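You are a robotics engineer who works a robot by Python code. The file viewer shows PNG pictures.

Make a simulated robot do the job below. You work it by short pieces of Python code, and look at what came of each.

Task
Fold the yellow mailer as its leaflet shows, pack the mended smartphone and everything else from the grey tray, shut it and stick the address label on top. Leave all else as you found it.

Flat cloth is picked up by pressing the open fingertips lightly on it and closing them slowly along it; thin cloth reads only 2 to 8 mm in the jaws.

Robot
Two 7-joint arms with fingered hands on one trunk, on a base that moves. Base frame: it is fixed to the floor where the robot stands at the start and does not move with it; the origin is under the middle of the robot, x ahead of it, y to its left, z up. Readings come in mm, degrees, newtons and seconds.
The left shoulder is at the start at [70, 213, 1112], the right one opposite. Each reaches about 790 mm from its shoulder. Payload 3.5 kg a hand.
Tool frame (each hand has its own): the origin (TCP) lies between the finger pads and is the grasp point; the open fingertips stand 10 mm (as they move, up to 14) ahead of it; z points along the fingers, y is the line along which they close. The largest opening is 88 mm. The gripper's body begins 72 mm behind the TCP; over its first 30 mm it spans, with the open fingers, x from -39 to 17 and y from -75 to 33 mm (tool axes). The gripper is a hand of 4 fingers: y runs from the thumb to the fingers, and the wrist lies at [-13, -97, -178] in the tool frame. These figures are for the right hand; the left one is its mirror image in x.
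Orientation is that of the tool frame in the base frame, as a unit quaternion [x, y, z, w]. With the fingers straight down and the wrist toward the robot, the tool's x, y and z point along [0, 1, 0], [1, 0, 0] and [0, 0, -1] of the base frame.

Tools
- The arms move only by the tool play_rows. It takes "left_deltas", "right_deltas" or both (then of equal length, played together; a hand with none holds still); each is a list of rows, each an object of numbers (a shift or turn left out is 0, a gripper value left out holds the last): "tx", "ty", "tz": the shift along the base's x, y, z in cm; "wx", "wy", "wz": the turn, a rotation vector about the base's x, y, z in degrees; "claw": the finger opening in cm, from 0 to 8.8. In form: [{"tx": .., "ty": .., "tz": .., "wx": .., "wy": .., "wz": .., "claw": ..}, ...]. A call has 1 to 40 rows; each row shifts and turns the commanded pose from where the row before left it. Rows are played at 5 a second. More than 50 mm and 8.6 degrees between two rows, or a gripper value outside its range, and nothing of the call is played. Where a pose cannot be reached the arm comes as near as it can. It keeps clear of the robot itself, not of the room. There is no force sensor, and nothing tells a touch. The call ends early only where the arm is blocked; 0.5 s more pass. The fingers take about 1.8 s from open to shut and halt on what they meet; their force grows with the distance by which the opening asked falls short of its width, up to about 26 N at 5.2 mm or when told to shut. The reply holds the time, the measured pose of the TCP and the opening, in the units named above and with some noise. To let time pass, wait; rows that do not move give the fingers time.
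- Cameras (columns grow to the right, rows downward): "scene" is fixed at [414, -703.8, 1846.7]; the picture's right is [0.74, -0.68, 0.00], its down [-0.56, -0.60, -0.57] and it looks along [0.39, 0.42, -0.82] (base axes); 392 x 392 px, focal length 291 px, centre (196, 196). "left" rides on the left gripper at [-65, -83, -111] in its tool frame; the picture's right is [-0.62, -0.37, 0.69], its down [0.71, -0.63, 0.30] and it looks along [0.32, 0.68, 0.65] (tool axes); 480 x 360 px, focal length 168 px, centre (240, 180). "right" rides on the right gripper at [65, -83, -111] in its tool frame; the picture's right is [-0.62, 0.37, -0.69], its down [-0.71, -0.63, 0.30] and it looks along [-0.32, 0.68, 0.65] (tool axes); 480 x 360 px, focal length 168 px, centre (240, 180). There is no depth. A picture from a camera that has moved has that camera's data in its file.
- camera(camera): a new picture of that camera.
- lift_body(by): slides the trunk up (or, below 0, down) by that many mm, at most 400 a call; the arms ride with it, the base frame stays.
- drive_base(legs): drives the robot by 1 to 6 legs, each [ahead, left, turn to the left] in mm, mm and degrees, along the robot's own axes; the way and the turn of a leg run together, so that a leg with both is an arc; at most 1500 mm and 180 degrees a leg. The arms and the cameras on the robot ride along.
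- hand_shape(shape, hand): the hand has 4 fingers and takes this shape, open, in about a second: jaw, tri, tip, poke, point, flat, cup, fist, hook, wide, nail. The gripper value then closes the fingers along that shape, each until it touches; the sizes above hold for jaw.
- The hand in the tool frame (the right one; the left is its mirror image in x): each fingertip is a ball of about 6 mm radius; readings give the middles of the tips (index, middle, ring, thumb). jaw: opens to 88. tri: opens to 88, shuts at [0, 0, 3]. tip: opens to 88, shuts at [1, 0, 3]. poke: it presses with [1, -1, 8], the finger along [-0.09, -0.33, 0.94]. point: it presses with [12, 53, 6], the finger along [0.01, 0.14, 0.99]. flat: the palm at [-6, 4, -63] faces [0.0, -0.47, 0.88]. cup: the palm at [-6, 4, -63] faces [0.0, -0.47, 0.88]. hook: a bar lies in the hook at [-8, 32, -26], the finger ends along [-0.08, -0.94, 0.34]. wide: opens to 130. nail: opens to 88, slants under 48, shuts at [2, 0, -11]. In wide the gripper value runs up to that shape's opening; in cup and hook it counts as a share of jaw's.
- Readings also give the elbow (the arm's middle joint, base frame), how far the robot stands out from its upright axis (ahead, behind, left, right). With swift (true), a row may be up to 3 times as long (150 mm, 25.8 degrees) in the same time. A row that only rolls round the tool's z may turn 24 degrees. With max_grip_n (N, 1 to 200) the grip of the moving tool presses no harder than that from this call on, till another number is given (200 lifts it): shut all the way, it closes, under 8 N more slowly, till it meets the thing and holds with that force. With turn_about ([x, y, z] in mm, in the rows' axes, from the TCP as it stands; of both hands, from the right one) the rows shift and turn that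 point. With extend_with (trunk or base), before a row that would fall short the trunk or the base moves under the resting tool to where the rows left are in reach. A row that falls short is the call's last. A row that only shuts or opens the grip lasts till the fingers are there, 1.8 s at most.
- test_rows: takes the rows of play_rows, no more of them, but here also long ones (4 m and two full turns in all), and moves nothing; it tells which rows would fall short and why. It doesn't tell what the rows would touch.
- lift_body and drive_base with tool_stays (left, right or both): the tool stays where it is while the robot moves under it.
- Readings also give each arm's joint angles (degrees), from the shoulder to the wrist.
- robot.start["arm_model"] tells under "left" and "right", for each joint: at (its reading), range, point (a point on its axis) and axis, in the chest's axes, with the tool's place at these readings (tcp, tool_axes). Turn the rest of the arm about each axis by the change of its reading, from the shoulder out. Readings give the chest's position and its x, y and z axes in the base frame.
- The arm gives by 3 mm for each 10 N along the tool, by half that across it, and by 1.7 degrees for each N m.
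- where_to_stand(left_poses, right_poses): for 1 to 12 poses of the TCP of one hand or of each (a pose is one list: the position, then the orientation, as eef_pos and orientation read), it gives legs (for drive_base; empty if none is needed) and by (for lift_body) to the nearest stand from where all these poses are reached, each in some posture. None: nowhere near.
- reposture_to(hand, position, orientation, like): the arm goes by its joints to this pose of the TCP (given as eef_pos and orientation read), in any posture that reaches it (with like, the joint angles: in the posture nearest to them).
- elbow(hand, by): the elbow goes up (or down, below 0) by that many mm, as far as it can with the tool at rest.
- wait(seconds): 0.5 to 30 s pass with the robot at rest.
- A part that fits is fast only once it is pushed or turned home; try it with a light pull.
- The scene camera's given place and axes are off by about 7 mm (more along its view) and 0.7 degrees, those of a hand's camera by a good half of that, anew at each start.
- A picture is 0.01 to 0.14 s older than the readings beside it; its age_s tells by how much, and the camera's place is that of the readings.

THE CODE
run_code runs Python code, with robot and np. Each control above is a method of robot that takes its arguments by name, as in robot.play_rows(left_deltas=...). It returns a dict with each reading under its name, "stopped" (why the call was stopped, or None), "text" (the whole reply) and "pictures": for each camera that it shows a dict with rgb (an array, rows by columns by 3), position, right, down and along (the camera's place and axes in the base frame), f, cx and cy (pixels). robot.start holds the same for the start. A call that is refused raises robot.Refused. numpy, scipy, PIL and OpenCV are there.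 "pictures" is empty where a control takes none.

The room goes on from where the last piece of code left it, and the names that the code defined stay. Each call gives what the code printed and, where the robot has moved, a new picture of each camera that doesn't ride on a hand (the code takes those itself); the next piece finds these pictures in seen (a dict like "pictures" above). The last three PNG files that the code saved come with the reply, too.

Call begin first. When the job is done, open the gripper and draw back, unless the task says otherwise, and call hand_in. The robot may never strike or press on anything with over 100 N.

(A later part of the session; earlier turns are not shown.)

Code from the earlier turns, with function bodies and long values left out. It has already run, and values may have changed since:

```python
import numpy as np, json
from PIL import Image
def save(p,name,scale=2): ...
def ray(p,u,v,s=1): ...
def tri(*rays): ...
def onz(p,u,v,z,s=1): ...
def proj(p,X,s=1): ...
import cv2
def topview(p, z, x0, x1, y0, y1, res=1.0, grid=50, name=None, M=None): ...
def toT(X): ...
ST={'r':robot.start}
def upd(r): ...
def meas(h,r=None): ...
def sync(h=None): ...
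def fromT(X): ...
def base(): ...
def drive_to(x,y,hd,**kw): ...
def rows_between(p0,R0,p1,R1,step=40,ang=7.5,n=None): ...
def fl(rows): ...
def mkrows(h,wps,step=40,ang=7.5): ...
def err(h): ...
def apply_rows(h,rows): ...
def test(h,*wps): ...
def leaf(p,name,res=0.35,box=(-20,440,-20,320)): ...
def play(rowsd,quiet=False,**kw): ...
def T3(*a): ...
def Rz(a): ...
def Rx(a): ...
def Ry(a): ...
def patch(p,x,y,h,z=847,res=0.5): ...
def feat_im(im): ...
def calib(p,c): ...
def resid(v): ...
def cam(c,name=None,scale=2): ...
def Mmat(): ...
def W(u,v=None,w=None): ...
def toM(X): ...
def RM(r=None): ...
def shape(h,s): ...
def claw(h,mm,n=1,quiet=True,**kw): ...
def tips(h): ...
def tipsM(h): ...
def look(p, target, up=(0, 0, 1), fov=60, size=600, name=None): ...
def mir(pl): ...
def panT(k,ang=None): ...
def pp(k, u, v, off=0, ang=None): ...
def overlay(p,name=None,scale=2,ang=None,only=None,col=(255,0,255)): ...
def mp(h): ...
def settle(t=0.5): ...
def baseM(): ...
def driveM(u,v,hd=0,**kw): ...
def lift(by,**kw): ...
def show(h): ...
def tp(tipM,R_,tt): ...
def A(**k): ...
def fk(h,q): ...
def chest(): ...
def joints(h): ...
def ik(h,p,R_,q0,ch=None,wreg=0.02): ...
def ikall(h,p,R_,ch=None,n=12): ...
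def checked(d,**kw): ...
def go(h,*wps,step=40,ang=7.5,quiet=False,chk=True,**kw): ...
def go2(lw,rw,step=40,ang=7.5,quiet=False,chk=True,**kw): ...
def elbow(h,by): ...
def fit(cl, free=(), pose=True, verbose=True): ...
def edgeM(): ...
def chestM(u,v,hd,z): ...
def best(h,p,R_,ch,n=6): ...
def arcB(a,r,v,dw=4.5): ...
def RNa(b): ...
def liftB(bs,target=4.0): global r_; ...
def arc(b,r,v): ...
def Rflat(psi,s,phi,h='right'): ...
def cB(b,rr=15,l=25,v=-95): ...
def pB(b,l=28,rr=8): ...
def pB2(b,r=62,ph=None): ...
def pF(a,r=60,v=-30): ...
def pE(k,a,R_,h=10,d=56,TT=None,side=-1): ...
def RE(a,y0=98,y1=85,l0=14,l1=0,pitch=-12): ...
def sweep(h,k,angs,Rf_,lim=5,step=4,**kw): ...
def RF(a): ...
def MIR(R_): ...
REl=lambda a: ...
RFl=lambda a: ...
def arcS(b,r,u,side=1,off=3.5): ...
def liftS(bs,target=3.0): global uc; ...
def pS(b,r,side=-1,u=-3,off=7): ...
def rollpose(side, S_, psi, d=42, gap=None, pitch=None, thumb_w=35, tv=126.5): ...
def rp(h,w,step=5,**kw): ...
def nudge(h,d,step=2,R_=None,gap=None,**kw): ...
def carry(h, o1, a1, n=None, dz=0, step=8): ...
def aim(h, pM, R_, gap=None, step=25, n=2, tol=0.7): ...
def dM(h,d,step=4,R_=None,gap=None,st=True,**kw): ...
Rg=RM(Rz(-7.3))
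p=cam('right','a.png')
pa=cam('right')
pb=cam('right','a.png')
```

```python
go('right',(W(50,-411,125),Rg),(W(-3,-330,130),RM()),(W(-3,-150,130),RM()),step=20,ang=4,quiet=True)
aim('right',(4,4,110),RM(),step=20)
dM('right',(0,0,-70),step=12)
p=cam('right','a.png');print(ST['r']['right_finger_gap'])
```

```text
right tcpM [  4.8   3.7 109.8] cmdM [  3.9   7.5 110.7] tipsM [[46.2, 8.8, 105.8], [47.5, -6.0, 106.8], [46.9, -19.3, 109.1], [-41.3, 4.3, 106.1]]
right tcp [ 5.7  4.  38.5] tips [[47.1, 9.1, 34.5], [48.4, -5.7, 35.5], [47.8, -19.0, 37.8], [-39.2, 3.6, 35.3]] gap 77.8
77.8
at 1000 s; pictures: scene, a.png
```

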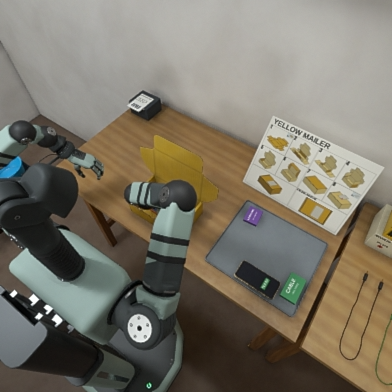

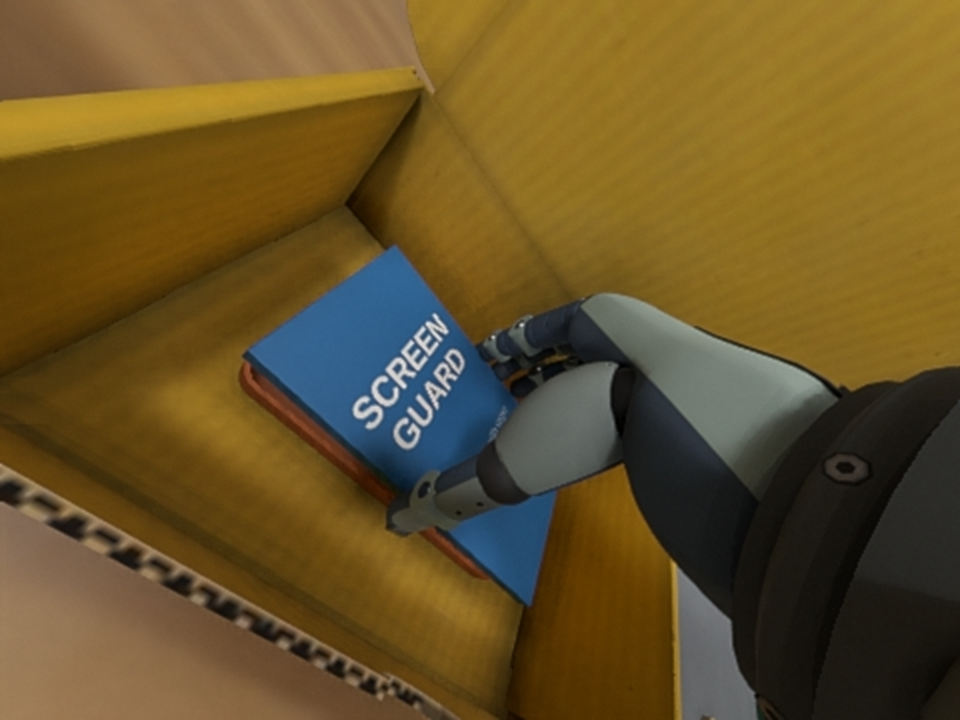

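```python
dM('right',(0,0,-18.5),step=4);print(err('right'))
claw('right',88);settle()
dM('right',(0,0,45),step=8)
p=cam('right','a.png');topview(p,16,-100,100,-130,130,res=0.3,grid=20,name='ta.png',M=Mmat())
```

```text
right tcp [ 4.   4.1 20.9] tips [[46.9, 8.5, 17.0], [46.6, -5.6, 17.7], [46.7, -19.0, 21.1], [-41.2, 4.2, 18.1]] gap 77.8
(array([ 0.8, -3.4, -1.3]), array([ 0.3, -0.4,  0. ]))
right tcp [ 4.6  3.3 65.4] tips [[52.7, 7.9, 62.5], [54.5, -6.7, 61.7], [54.3, -20.2, 65.5], [-46.0, 3.7, 64.4]] gap 84.8
at 1006 s; pictures: scene, a.png, ta.png
```

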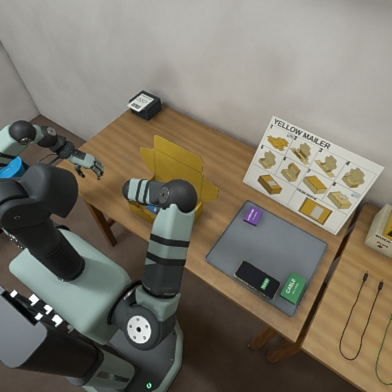

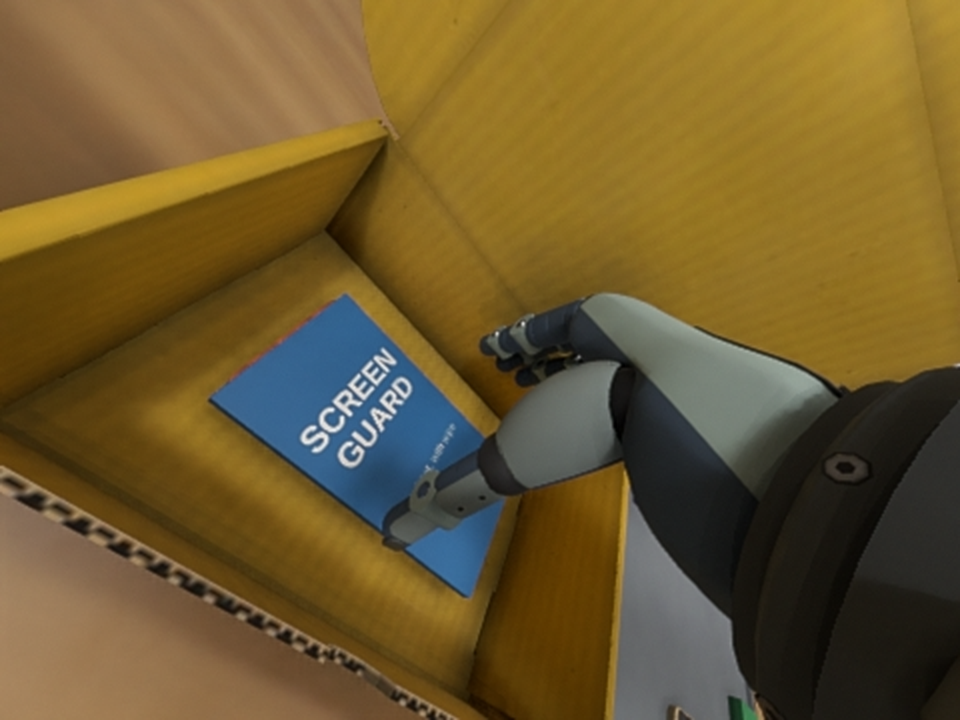

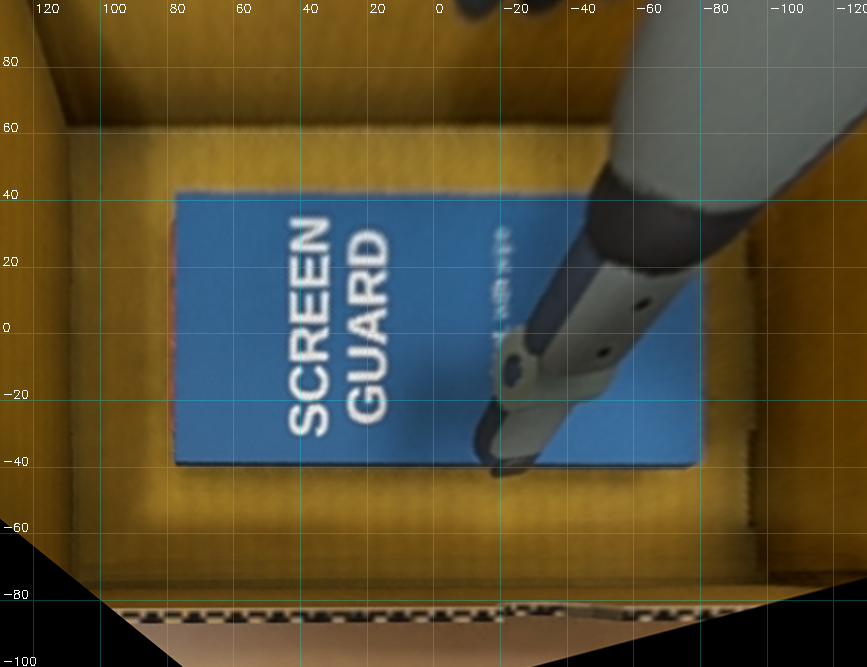

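```python
go('right',(W(-3,5,130),RM()),(W(-5,-150,130),RM()),(W(-20,-330,120),RM(),30),step=35,quiet=True)
aim('right',(-41,-418,32),RM(),30)
for i in range(5):
    dM('right',(0,0,-7 if i==0 else -2));print('  err',err('right'))
```

```text
right tcpM [ -40.9 -418.    31.5] cmdM [ -41.6 -415.6   34.3] tipsM [[-20.5, -412.5, 29.3], [-19.8, -426.4, 28.4], [-19.3, -441.2, 29.8], [-63.4, -417.9, 29.5]]
right tcp [ -41.2 -418.8   26.6] tips [[-20.8, -413.2, 24.4], [-20.0, -427.1, 23.5], [-19.6, -441.9, 24.9], [-63.7, -418.6, 24.6]] gap 30.7
  err (array([ 1.1, -3. , -0.7]), array([ 0.2, -0.1, -0.2]))
right tcp [ -41.1 -418.5   23.7] tips [[-20.6, -413.0, 21.5], [-19.9, -426.9, 20.6], [-19.4, -441.7, 22.0], [-63.6, -418.3, 21.7]] gap 30.7
  err (array([ 1.2, -2.7, -1.6]), array([ 0.2, -0.1, -0.2]))
right tcp [ -41.9 -418.6   22.9] tips [[-21.5, -413.1, 20.7], [-20.7, -427.0, 19.8], [-20.3, -441.8, 21.2], [-64.4, -418.5, 20.9]] gap 30.7
  err (array([ 0.4, -3. , -0.4]), array([ 0.2, -0.1, -0.2]))
right tcp [ -41.1 -418.9   21.4] tips [[-20.7, -413.4, 19.2], [-20.0, -427.3, 18.3], [-19.5, -442.1, 19.7], [-61.4, -419.2, 19.5]] gap 30.8
  err (array([ 1.2, -3.1,  0.1]), array([ 0.3, -0.1, -0.2]))
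right tcp [ -41.1 -418.3   21.3] tips [[-20.7, -412.8, 19.1], [-19.9, -426.7, 18.3], [-19.5, -441.5, 19.6], [-63.3, -418.0, 19.0]] gap 30.9
  err (array([ 1.1, -2.5,  2. ]), array([ 0.3, -0.2, -0.2]))
at 1019 s; pictures: scene
```

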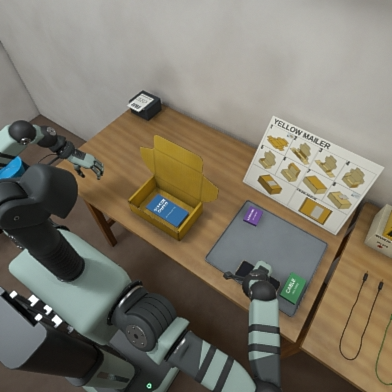

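```python
dM('right',(0,0,0.8))
dM('right',(24,0,0),step=3)
dM('right',(0,0,14),step=5);claw('right',88);settle();show('right')
p=cam('right','a.png');topview(p,12.5,-110,60,-530,-330,res=0.22,grid=10,name='ta.png',M=Mmat())
```

```text
right tcp [ -41.5 -418.6   21.7] tips [[-21.1, -413.1, 19.5], [-20.3, -427.0, 18.6], [-19.9, -441.8, 20.0], [-62.4, -418.7, 18.6]] gap 29.3
right tcp [ -17.8 -419.2   21.9] tips [[2.9, -414.2, 18.8], [3.8, -428.0, 18.8], [3.9, -442.3, 20.0], [-42.1, -419.4, 18.9]] gap 31.7
right tcp [ -16.3 -419.1   31.2] tips [[4.5, -414.2, 28.2], [5.3, -428.0, 28.3], [5.4, -442.3, 29.7], [-37.1, -418.9, 29.2]] gap 31.7
right tcpM [ -16.3 -419.    31.2] cmdM [ -17.6 -415.6   34.1] tipsM [[32.7, -414.1, 29.5], [33.4, -428.2, 28.8], [33.3, -441.7, 31.7], [-66.4, -418.9, 30.2]]
at 1026 s; pictures: scene, a.png, ta.png
```

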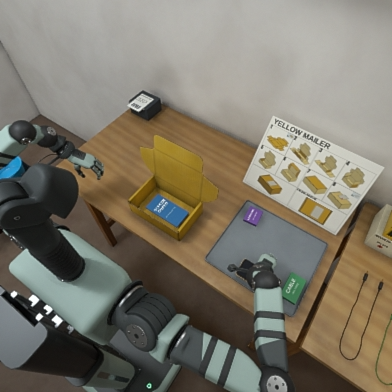

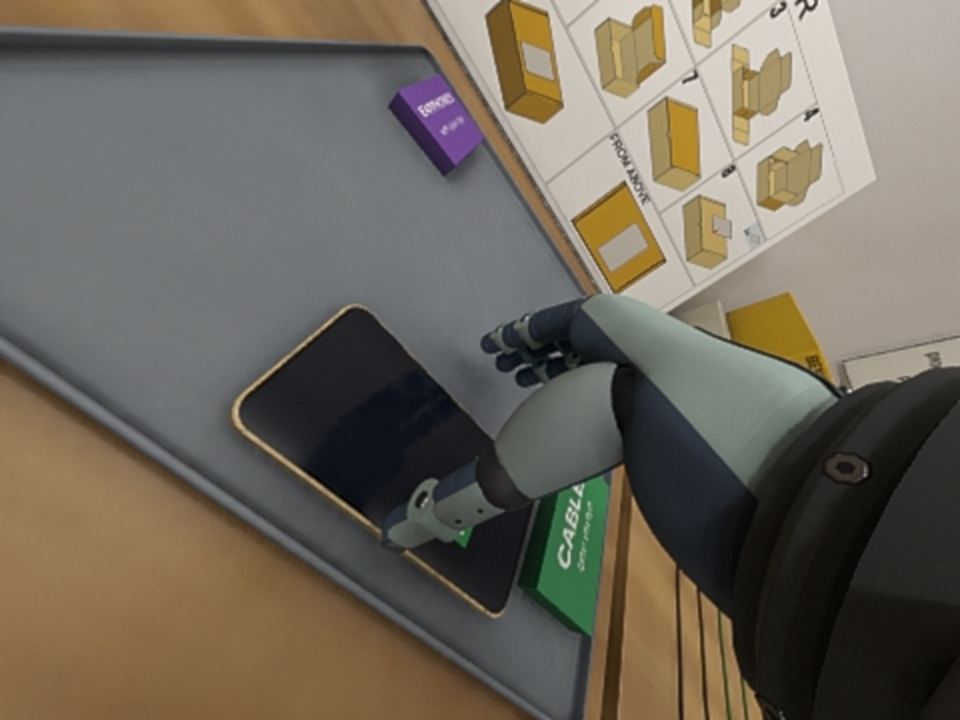

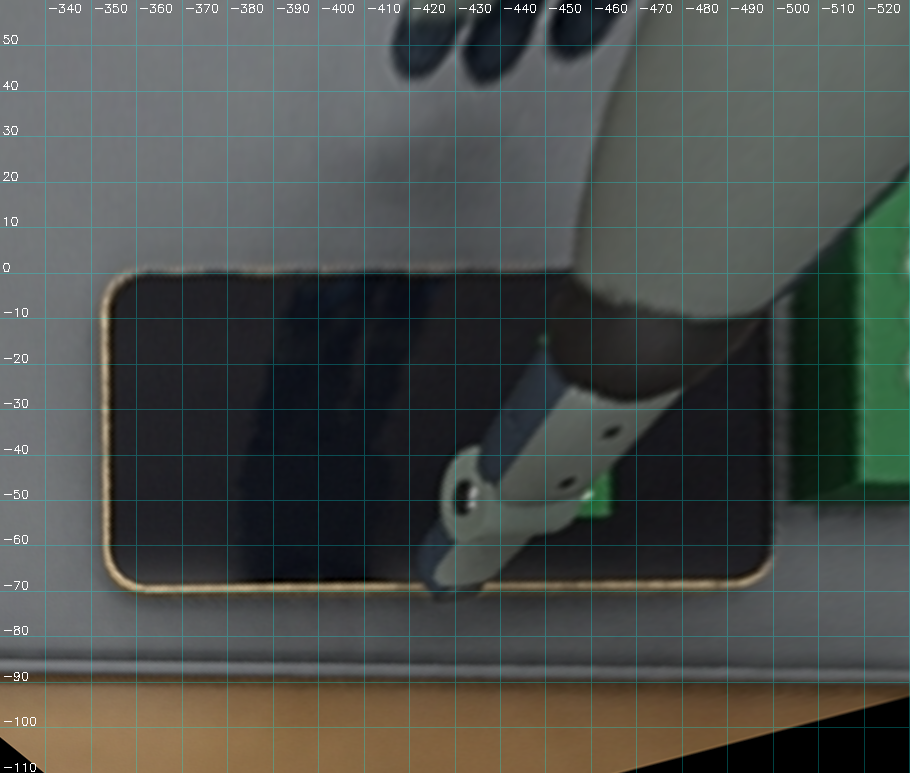

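```python
Rp=RM(Rz(0.5))
aim('right',(-27.5,-424,26),Rp,88)
dM('right',(0,0,-9));print(err('right'));dM('right',(0,0,-4.5));print(err('right'))
p=cam('right','a.png')
```

```text
right tcpM [ -26.  -424.1   26.1] cmdM [ -27.7 -421.3   28.4] tipsM [[22.9, -418.7, 24.2], [23.7, -432.8, 23.5], [23.8, -446.4, 26.3], [-76.1, -424.5, 25.3]]
right tcp [ -27.  -423.9   16.6] tips [[21.9, -418.5, 14.7], [22.7, -432.6, 14.1], [22.8, -446.2, 16.9], [-77.1, -424.3, 15.8]] gap 85.5
(array([ 1.3, -2.4, -2.8]), array([-0.2, -0.1, -0.1]))
right tcp [ -28.7 -424.4   13.5] tips [[20.3, -418.9, 11.6], [21.1, -433.0, 10.9], [21.2, -446.6, 13.7], [-78.6, -425.7, 12.9]] gap 85.5
(array([-0.2, -3.2, -1.4]), array([-0.2, -0. , -0.1]))
at 1032 s; pictures: scene, a.png
```

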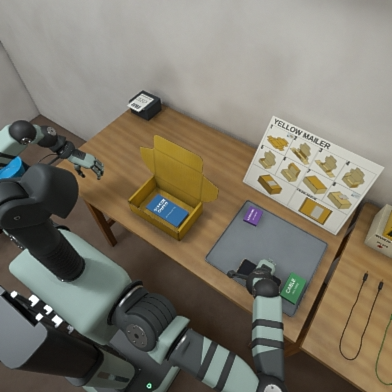

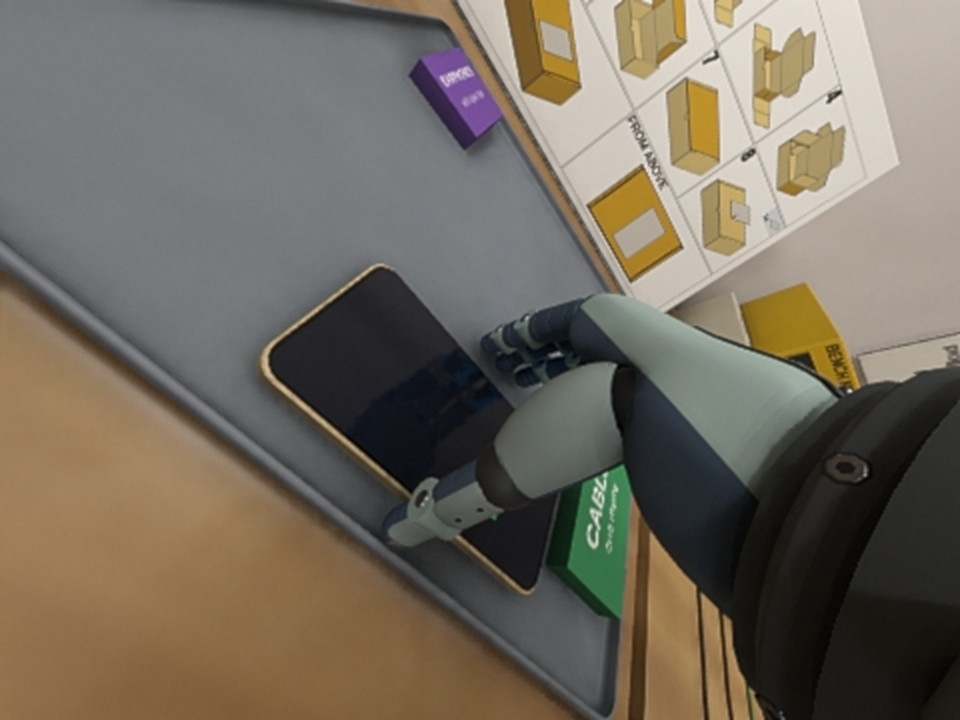

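```python
dM('right',(3,0,-3.5));print(err('right'))
play({'right':[{'claw':0}]},True,max_grip_n=15);settle();show('right');print(ST['r']['right_finger_gap'])
pa=cam('right')
dM('right',(0,0,14),step=3);settle(1.5)
pb=cam('right','a.png');print(ST['r']['right_finger_gap'])
Image.fromarray(np.hstack([cv2.resize(np.asarray(q['rgb'])[110:320,110:300].astype(np.uint8),None,fx=3,fy=3,interpolation=cv2.INTER_CUBIC) for q in (pa,pb)])).save('c.png')
```

```text
right tcp [ -22.7 -424.    11.3] tips [[26.3, -418.5, 9.9], [27.0, -432.0, 9.5], [27.1, -446.2, 12.0], [-73.2, -424.2, 10.1]] gap 79.3
(array([ 2.5, -2.2, -0.1]), array([-0. , -0.6, -0.1]))
right tcpM [ -22.4 -424.6   11.3] cmdM [ -24.7 -421.3   11.4] tipsM [[15.5, -419.6, 9.0], [15.7, -433.1, 8.8], [15.6, -447.0, 12.2], [-67.2, -424.6, 8.3]]
68.0
right tcp [ -25.3 -423.9   22.3] tips [[10.5, -418.2, 19.1], [11.4, -432.7, 19.2], [7.6, -446.4, 22.7], [-66.6, -423.7, 19.4]] gap 66.9
66.9
at 1038 s; pictures: scene, a.png, c.png
```

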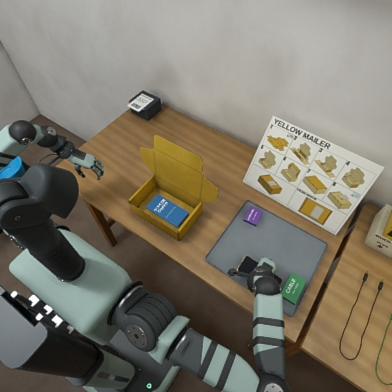

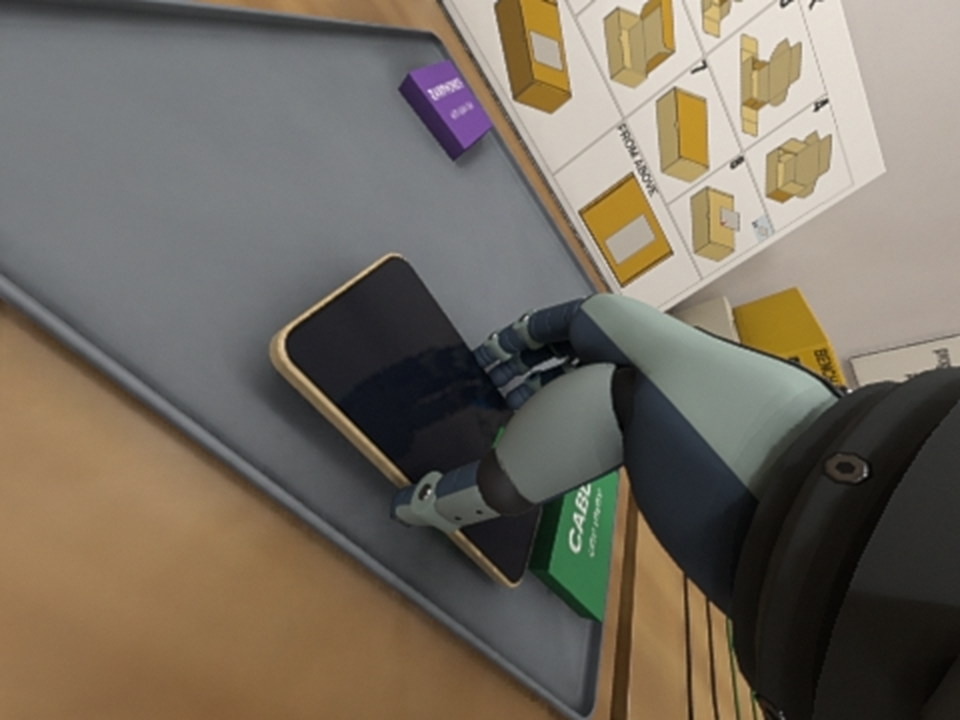

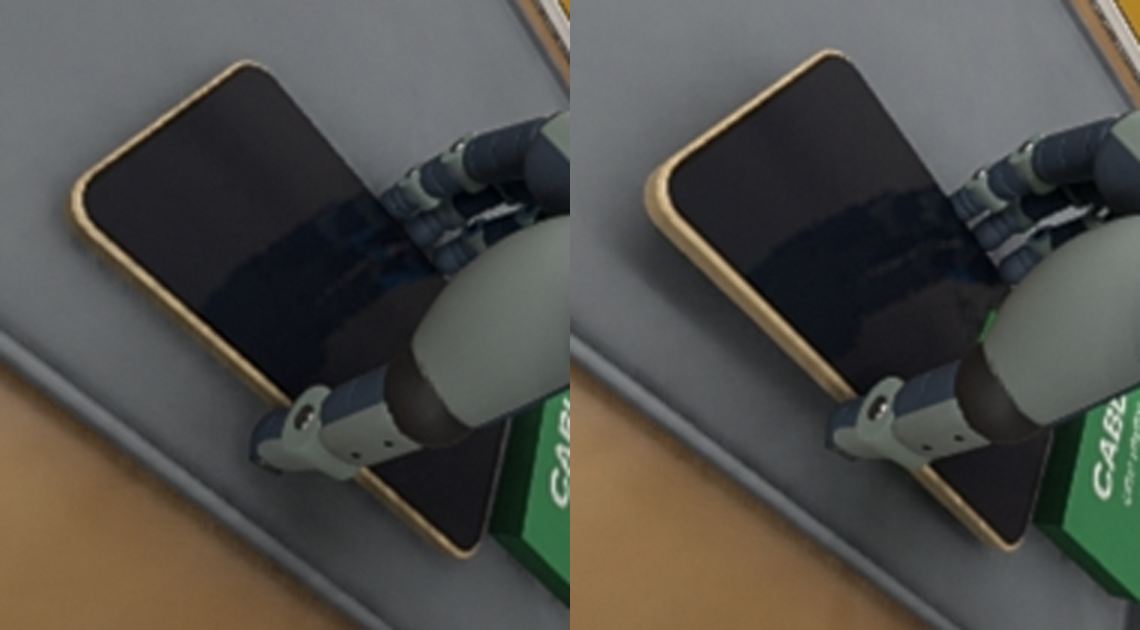

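```python
dM('right',(30,18,-2),step=5)
dM('right',(0,0,-10),step=2);print(err('right'))
claw('right',88);settle()
dM('right',(0,0,22),step=6)
shape('right','tri');settle();print(tips('right'),ST['r']['right_finger_gap']);show('right')
p=cam('right','a.png');topview(p,12.5,-80,90,-510,-310,res=0.22,grid=10,name='ta.png',M=Mmat())
```

```text
right tcp [   3.9 -405.7   21.7] tips [[39.6, -399.9, 18.4], [40.6, -414.2, 17.6], [36.4, -429.2, 22.3], [-38.5, -405.2, 19.2]] gap 67.1
right tcp [   6.9 -405.3   18.9] tips [[40.4, -401.5, 16.4], [42.9, -415.6, 16.7], [35.7, -427.9, 19.5], [-32.9, -405.5, 14.6]] gap 64.6
(array([ 2. , -1.6,  5.5]), array([ 0.3, -1.1, -0.1]))
right tcp [   4.3 -405.7   34. ] tips [[53.3, -399.8, 31.8], [54.7, -414.0, 31.0], [55.2, -427.6, 33.9], [-45.0, -406.2, 32.5]] gap 82.0
[[  7.4  49.8   2.4]
 [ -7.4  49.8   4. ]
 [-20.5  -5.6 -46.6]
 [  0.  -49.3   1.4]] 81.8
right tcpM [   4.3 -405.8   33.9] cmdM [   5.3 -403.3   35.4] tipsM [[54.0, -397.9, 31.6], [54.2, -412.7, 30.0], [-1.2, -426.4, 80.5], [-45.0, -406.3, 32.4]]
at 1052 s; pictures: scene, a.png, ta.png
```

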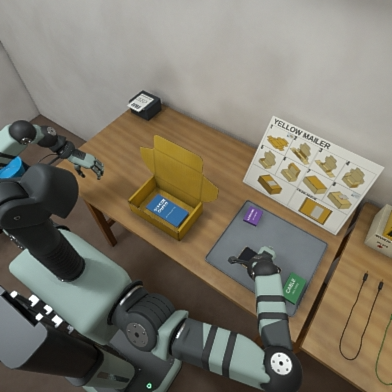

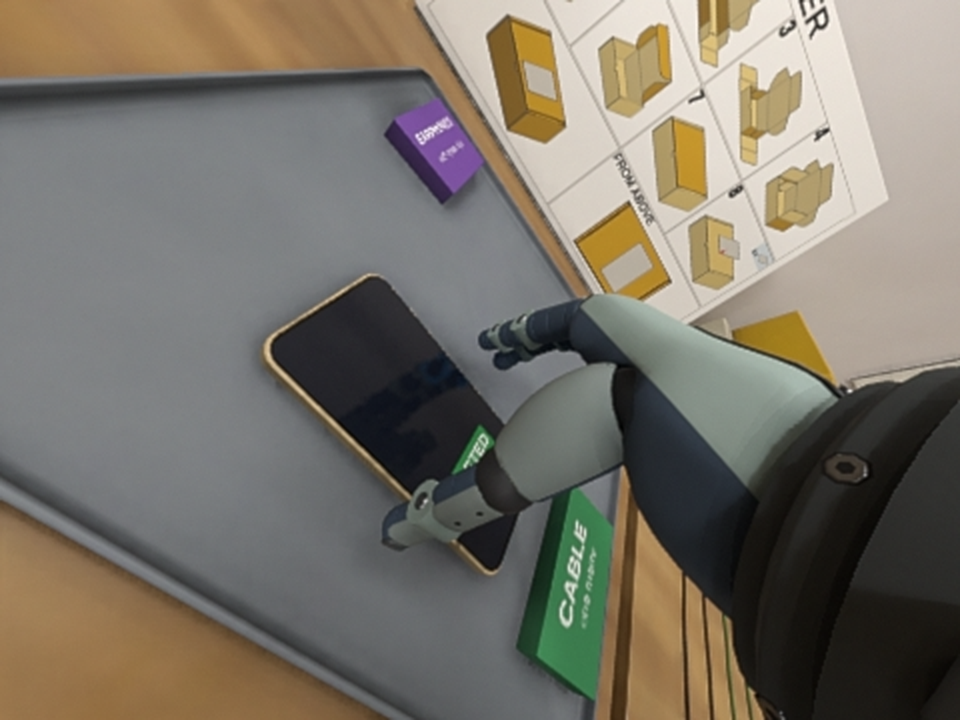

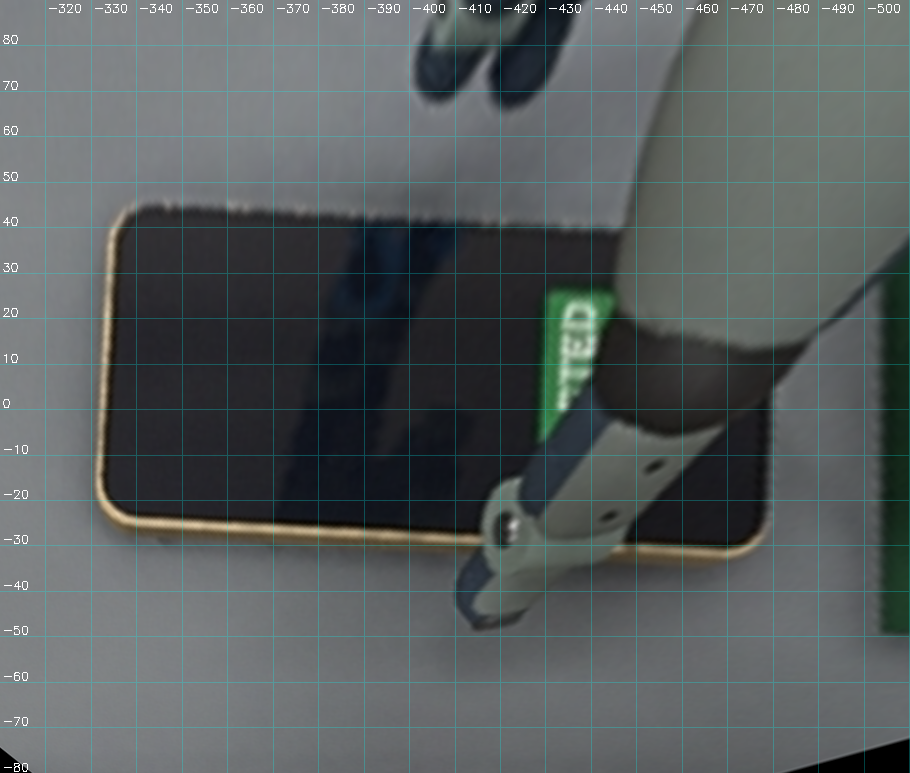

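```python
Rp=RM(Rz(-3.1)*Rx(-4)*Ry(-1))
aim('right',(6.5,-406.5,24),Rp,84)
dM('right',(0,0,-9));dM('right',(0,0,-5.5));print(err('right'))
play({'right':[{'claw':0}]},True,max_grip_n=12);settle();show('right');print(ST['r']['right_finger_gap'])
pa=cam('right')
dM('right',(0,0,7),step=2);pb=cam('right')
dM('right',(0,0,7),step=2);settle(1.5);show('right')
pc=cam('right');print(ST['r']['right_finger_gap'])
def strip(ps,name='c.png',box=(110,320,110,300),s=2.5): Image.fromarray(np.hstack([cv2.resize(np.asarray(q['rgb'])[box[0]:box[1],box[2]:box[3]].astype(np.uint8),None,fx=s,fy=s,interpolation=cv2.INTER_CUBIC) for q in ps])).save(name)
strip([pa,pb,pc])
```

```text
right tcpM [   6.3 -406.8   24.1] cmdM [   7.7 -403.5   25.7] tipsM [[53.1, -401.8, 21.4], [54.3, -416.5, 22.7], [-1.0, -423.9, 71.8], [-43.0, -405.4, 21.8]]
right tcp [   7.4 -407.4   15.1] tips [[54.2, -402.5, 12.4], [55.4, -417.2, 13.7], [-0.0, -424.3, 62.8], [-41.9, -405.8, 12.7]] gap 80.8
right tcp [   7.7 -406.3    9.9] tips [[54.4, -401.4, 7.4], [55.7, -417.1, 8.5], [0.0, -423.2, 57.7], [-41.5, -404.3, 7.5]] gap 80.5
(array([ 0.6, -2.8, -1.3]), array([ 0.1, -0.3,  0.1]))
right tcpM [   6.1 -406.8   12.4] cmdM [   7.7 -403.5   11.2] tipsM [[47.7, -401.9, 7.6], [45.0, -415.7, 9.7], [-1.8, -424.3, 61.7], [-34.7, -404.8, 9.7]]
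70.8
right tcp [   8.5 -408.    14.6] tips [[50.4, -403.7, 9.7], [49.0, -417.3, 13.7], [2.9, -424.4, 70.6], [-30.2, -405.8, 9.8]] gap 69.7
right tcp [   9.9 -406.1   22.4] tips [[51.8, -401.7, 17.5], [50.4, -415.3, 21.5], [4.2, -422.5, 78.4], [-28.8, -403.9, 17.6]] gap 69.7
right tcpM [   9.9 -406.1   22.4] cmdM [   7.7 -403.5   25.2] tipsM [[51.8, -401.7, 17.5], [50.4, -415.3, 21.5], [4.1, -423.5, 78.3], [-29.3, -405.2, 18.8]]
70.7
at 1064 s; pictures: scene, c.png
```

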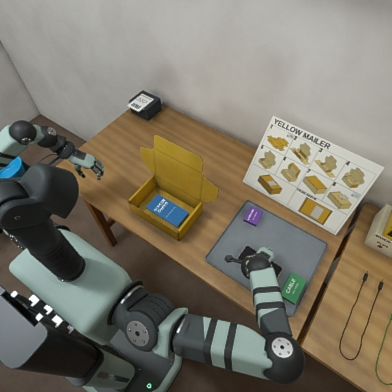

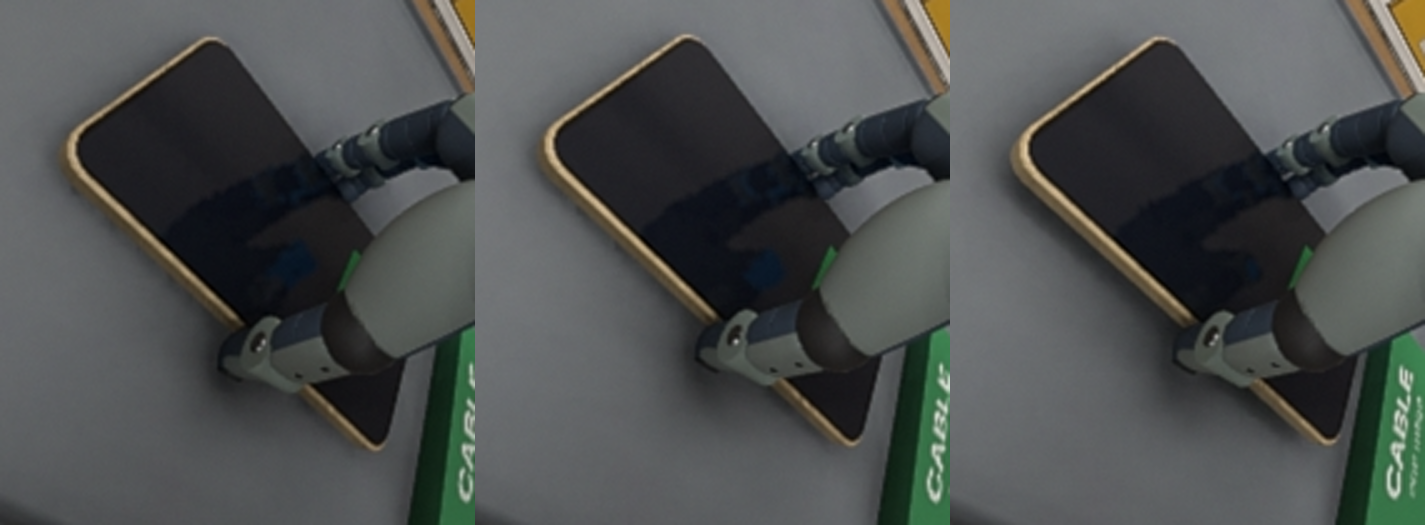

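```python
dM('right',(0,0,5),step=2);pd_=cam('right')
dM('right',(0,50,0),step=12);settle(4);pe=cam('right');show('right');print(ST['r']['right_finger_gap'])
strip([pc,pd_,pe])
def drift(p,q,box=(120,300,125,275)):
    a=cv2.cvtColor(np.asarray(p['rgb']).astype(np.uint8),cv2.COLOR_RGB2GRAY);b=cv2.cvtColor(np.asarray(q['rgb']).astype(np.uint8),cv2.COLOR_RGB2GRAY)
    for (x,y) in [(140,172),(194,130),(258,283)]:
        t=a[y-9:y+9,x-9:x+9];s=b[y-17:y+17,x-17:x+17];r=cv2.matchTemplate(s,t,cv2.TM_CCOEFF_NORMED);_,m,_,l=cv2.minMaxLoc(r);print((l[0]-8,l[1]-8),round(m,2),end=' ')
    print()
drift(pc,pe)
```

```text
right tcp [   6.6 -405.7   28. ] tips [[48.5, -401.4, 23.1], [47.1, -415.0, 27.1], [0.8, -423.1, 83.9], [-32.4, -404.5, 25.2]] gap 70.2
right tcp [   7.8 -357.6   29. ] tips [[49.7, -353.2, 24.1], [48.3, -366.8, 28.1], [2.0, -375.0, 84.9], [-31.2, -356.3, 26.2]] gap 70.2
right tcpM [   7.8 -357.5   29. ] cmdM [   7.7 -353.5   30.2] tipsM [[49.7, -353.1, 24.1], [48.3, -366.7, 28.1], [2.0, -374.9, 84.9], [-31.1, -356.2, 26.2]]
70.2
(0, -1) 0.99 (0, 0) 0.99 (-1, 0) 0.95
at 1072 s; pictures: scene, c.png
```

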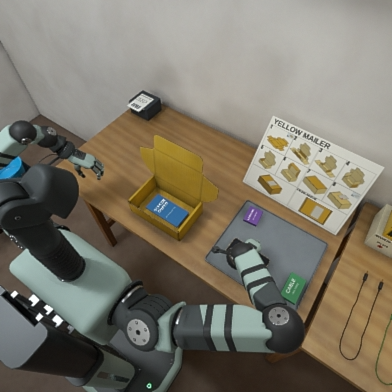

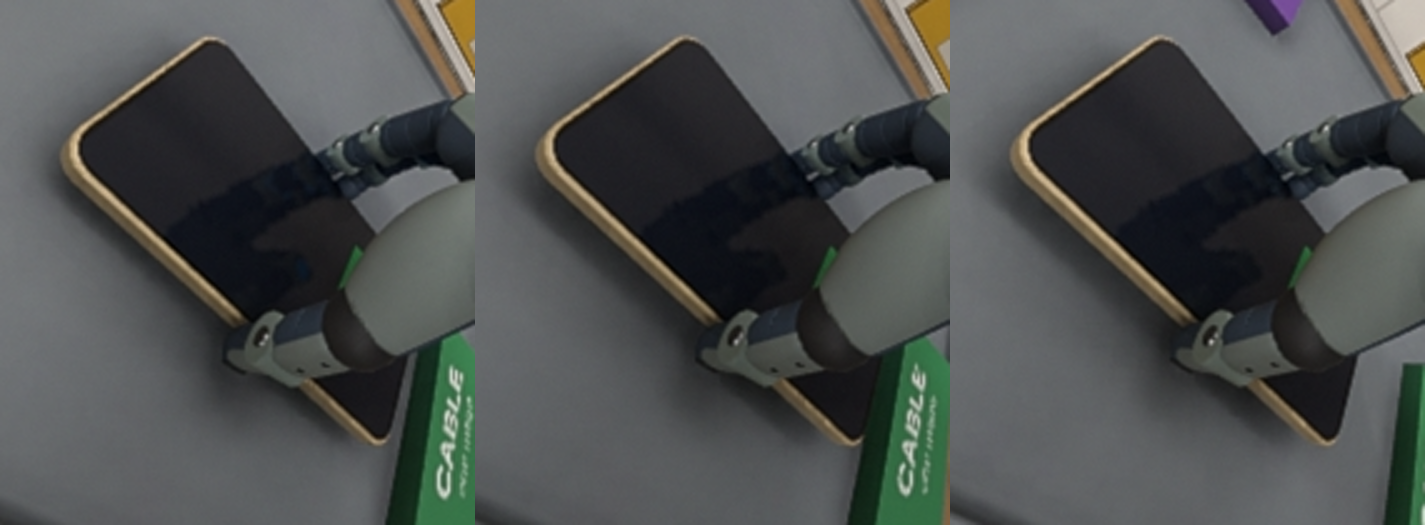

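```python
Rp2=RM(Rx(-4)*Ry(-1))
go('right',(W(2,-300,40),Rp2),(W(2,-232,42),Rp2),step=10,ang=2,quiet=True);settle();pf=cam('right');drift(pc,pf)
go('right',(W(2,-225,112),Rp2),(W(2,-200,114),Rp2),(W(2,0,114),Rp2),(W(2,4,100),Rp2),(W(2,4,42),Rp2),step=10,quiet=True);settle();show('right')
pg=cam('right','a.png');drift(pc,pg);print(ST['r']['right_finger_gap'])
```

```text
(2, 0) 0.96 (2, -1) 0.96 (-2, 0) 0.97 
right tcpM [ 0.6  1.4 39.5] cmdM [ 2.  4. 42.] tipsM [[42.7, 6.7, 35.0], [40.6, -7.4, 36.6], [-4.0, -16.2, 95.5], [-39.3, 0.9, 36.4]]
(1, -2) 0.96 (1, 0) 0.9 (-1, 2) 0.89 
67.9
at 1085 s; pictures: scene, a.png
```

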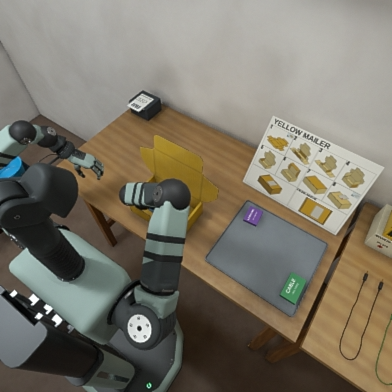

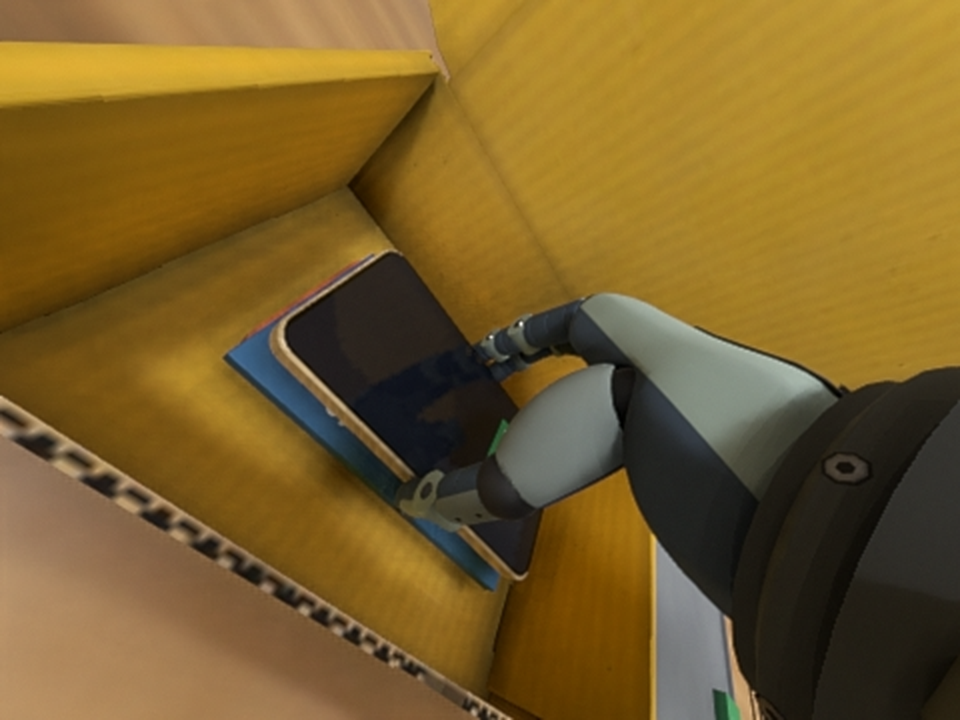

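```python
dM('right',(2,-1,-12.5),step=3);print(err('right'))
claw('right',86);settle()
dM('right',(0,0,40),step=8)
p=cam('right','a.png');topview(p,25,-100,100,-130,130,res=0.3,grid=20,name='ta.png',M=Mmat())
```

```text
right tcp [ 2.6 -0.2 27.3] tips [[43.3, 6.5, 22.3], [42.5, -9.0, 24.4], [-2.0, -17.7, 83.3], [-36.1, -1.3, 24.3]] gap 68.0
(array([-0.7, -3.5, -2.2]), array([0. , 0.1, 0.2]))
right tcp [ 2.5  0.2 67.2] tips [[51.7, 7.4, 64.4], [51.6, -7.2, 65.0], [-4.4, -17.5, 115.0], [-47.3, -0.0, 65.4]] gap 82.2
at 1092 s; pictures: scene, a.png, ta.png
```

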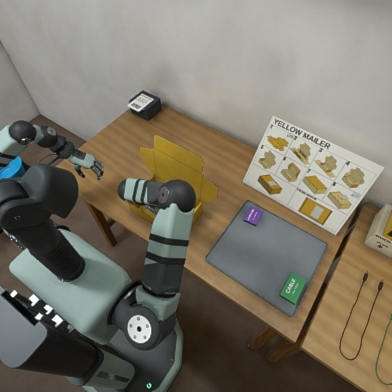

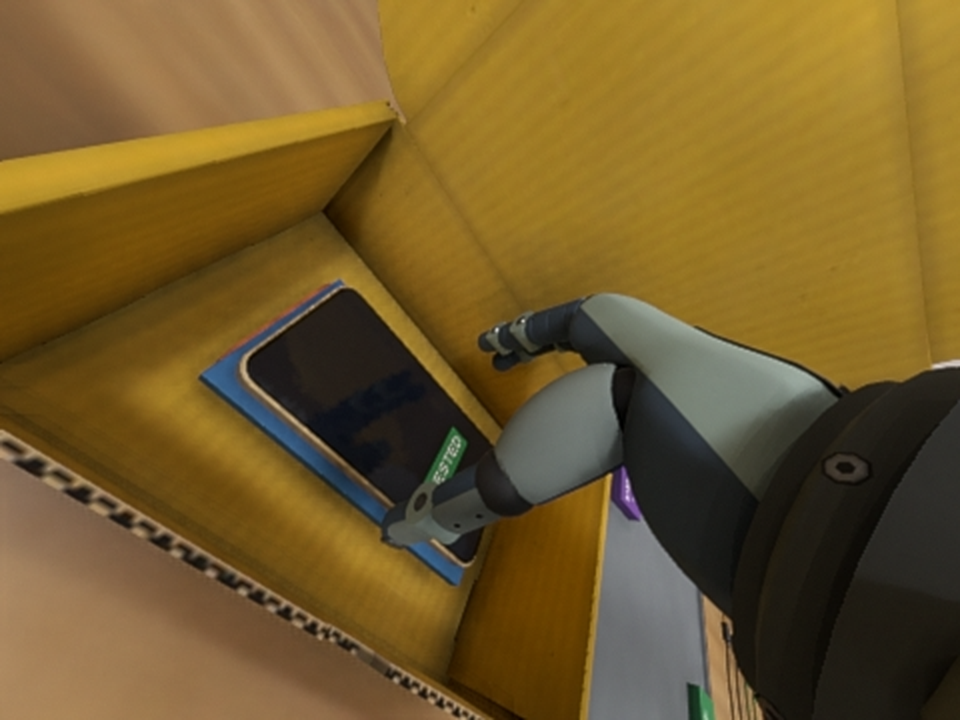

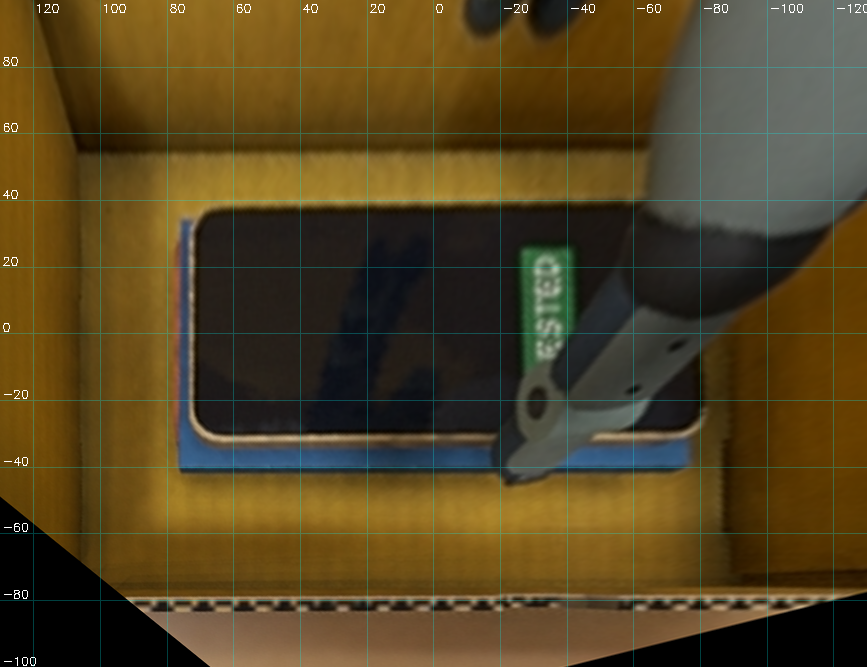

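```python
go('right',(W(-3,5,130),RM()),(W(-5,-150,130),RM()),(W(-5,-400,110),RM()),step=35,quiet=True)
shape('right','wide');claw('right',108);settle();print(tips('right'))
aim('right',(-2,-537,38),RM())
p=cam('right','a.png');topview(p,17.5,-90,80,-610,-430,res=0.22,grid=10,name='ta.png',M=Mmat())
```

```text
[[  4.2  59.7  -3.3]
 [ -9.2  59.8  -2.7]
 [-22.2  60.2  -6.1]
 [  0.2 -59.9  -3.8]]
right tcpM [  -0.3 -536.4   38.1] cmdM [   0.7 -531.8   40.8] tipsM [[59.4, -532.0, 41.7], [59.6, -545.4, 41.1], [60.0, -558.4, 44.4], [-60.2, -536.4, 41.6]]
at 1103 s; pictures: scene, a.png, ta.png
```

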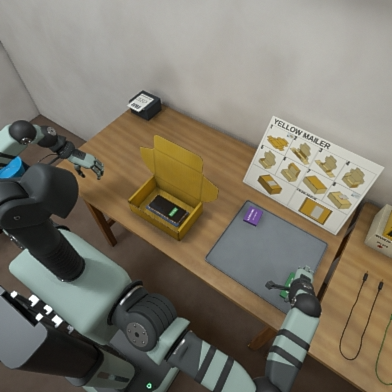

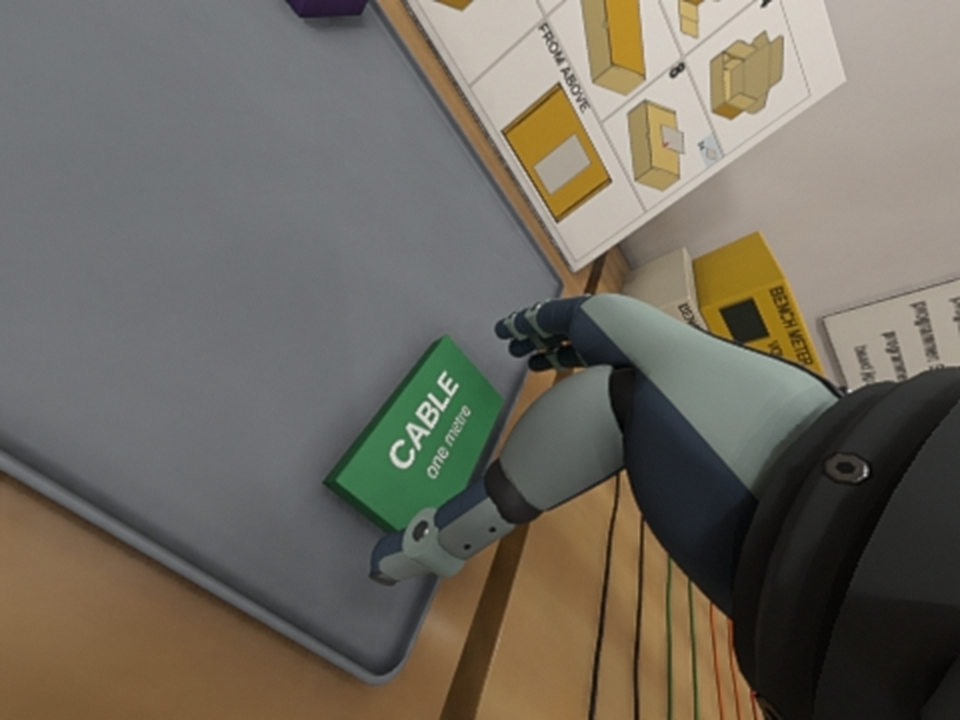

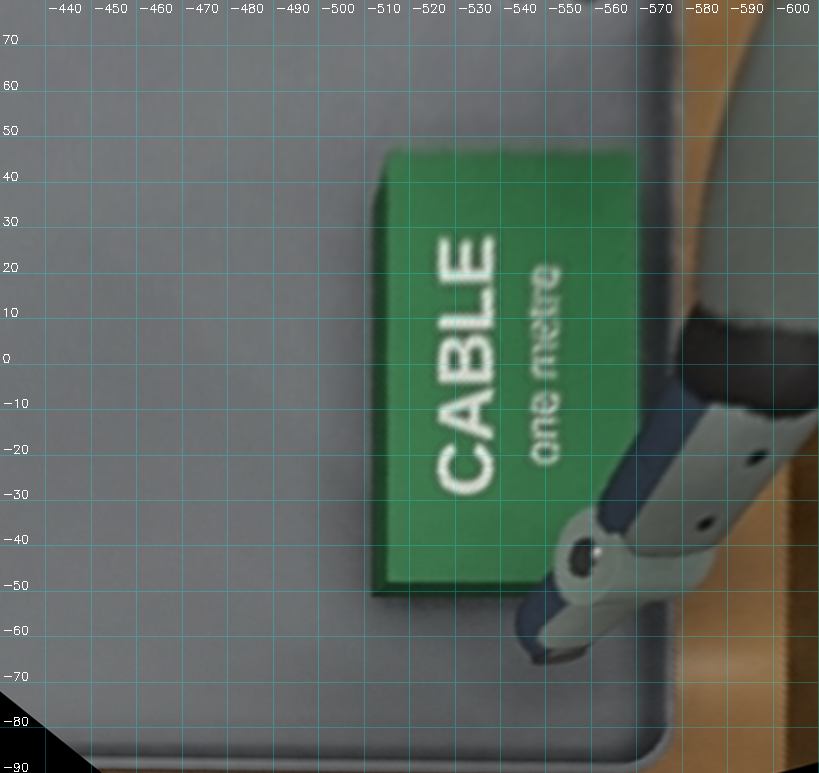

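```python
dM('right',(0,-2,-20),step=6);z=mp('right')[2];dM('right',(0,0,9-z));print(err('right'))
play({'right':[{'claw':0}]},True,max_grip_n=8);settle();show('right');print(ST['r']['right_finger_gap'])
pa=cam('right')
dM('right',(0,3,20),step=4);settle(1)
pb=cam('right');strip([pa,pb],box=(130,330,130,300),s=3);print(ST['r']['right_finger_gap'])
```

```text
right tcp [   0.1 -538.1   17.6] tips [[59.7, -533.7, 21.2], [59.9, -547.1, 20.6], [60.3, -560.1, 23.9], [-59.9, -538.1, 21.1]] gap 105.6
right tcp [  -1.1 -537.5    9.5] tips [[58.5, -533.1, 13.1], [58.7, -546.5, 12.5], [59.1, -559.5, 15.8], [-61.1, -537.5, 13.0]] gap 105.6
(array([-1. , -4.1, -2.7]), array([ 0.1, -0.2,  0.2]))
right tcpM [   0.4 -537.    12. ] cmdM [   0.7 -533.8   12.2] tipsM [[51.5, -532.1, 10.2], [47.6, -546.0, 10.0], [47.6, -559.6, 13.2], [-59.5, -536.9, 15.1]]
95.8
right tcp [  -1.2 -534.6   30.7] tips [[46.7, -529.3, 28.1], [44.9, -543.4, 26.7], [45.2, -557.2, 31.2], [-58.7, -535.1, 32.1]] gap 87.9
91.1
at 1111 s; pictures: scene, c.png
```

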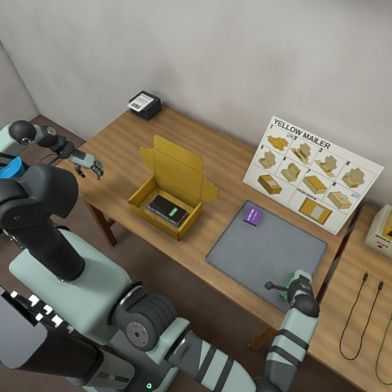

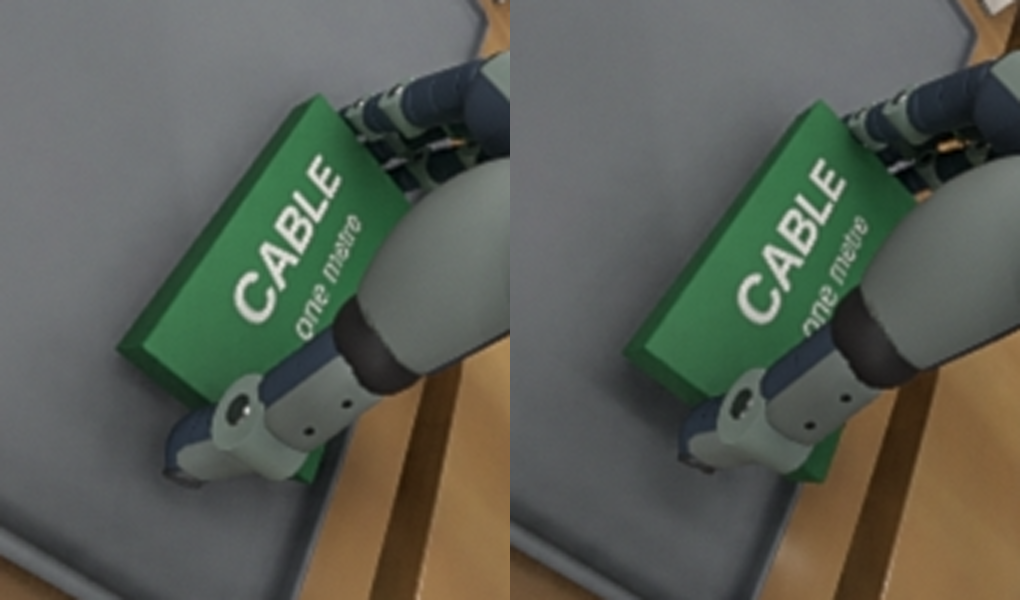

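```python
go('right',(W(0,-400,60),RM()),(W(0,-230,60),RM()),step=20,quiet=True);settle();pc=cam('right');print(ST['r']['right_finger_gap'])
go('right',(W(0,-220,115),RM()),(W(0,-33,115),RM()),step=18,quiet=True)
aim('right',(4,-36,50),RM(),step=12)
pd_=cam('right','a.png');strip([pb,pc,pd_],box=(130,330,130,300),s=2.5);print(ST['r']['right_finger_gap'])
```

```text
90.7
right tcpM [  4.5 -36.8  49.6] cmdM [  5.5 -34.9  52. ] tipsM [[51.3, -31.9, 47.0], [50.2, -45.3, 45.4], [50.5, -59.3, 48.6], [-51.7, -37.5, 50.9]]
90.2
at 1124 s; pictures: scene, a.png, c.png
```

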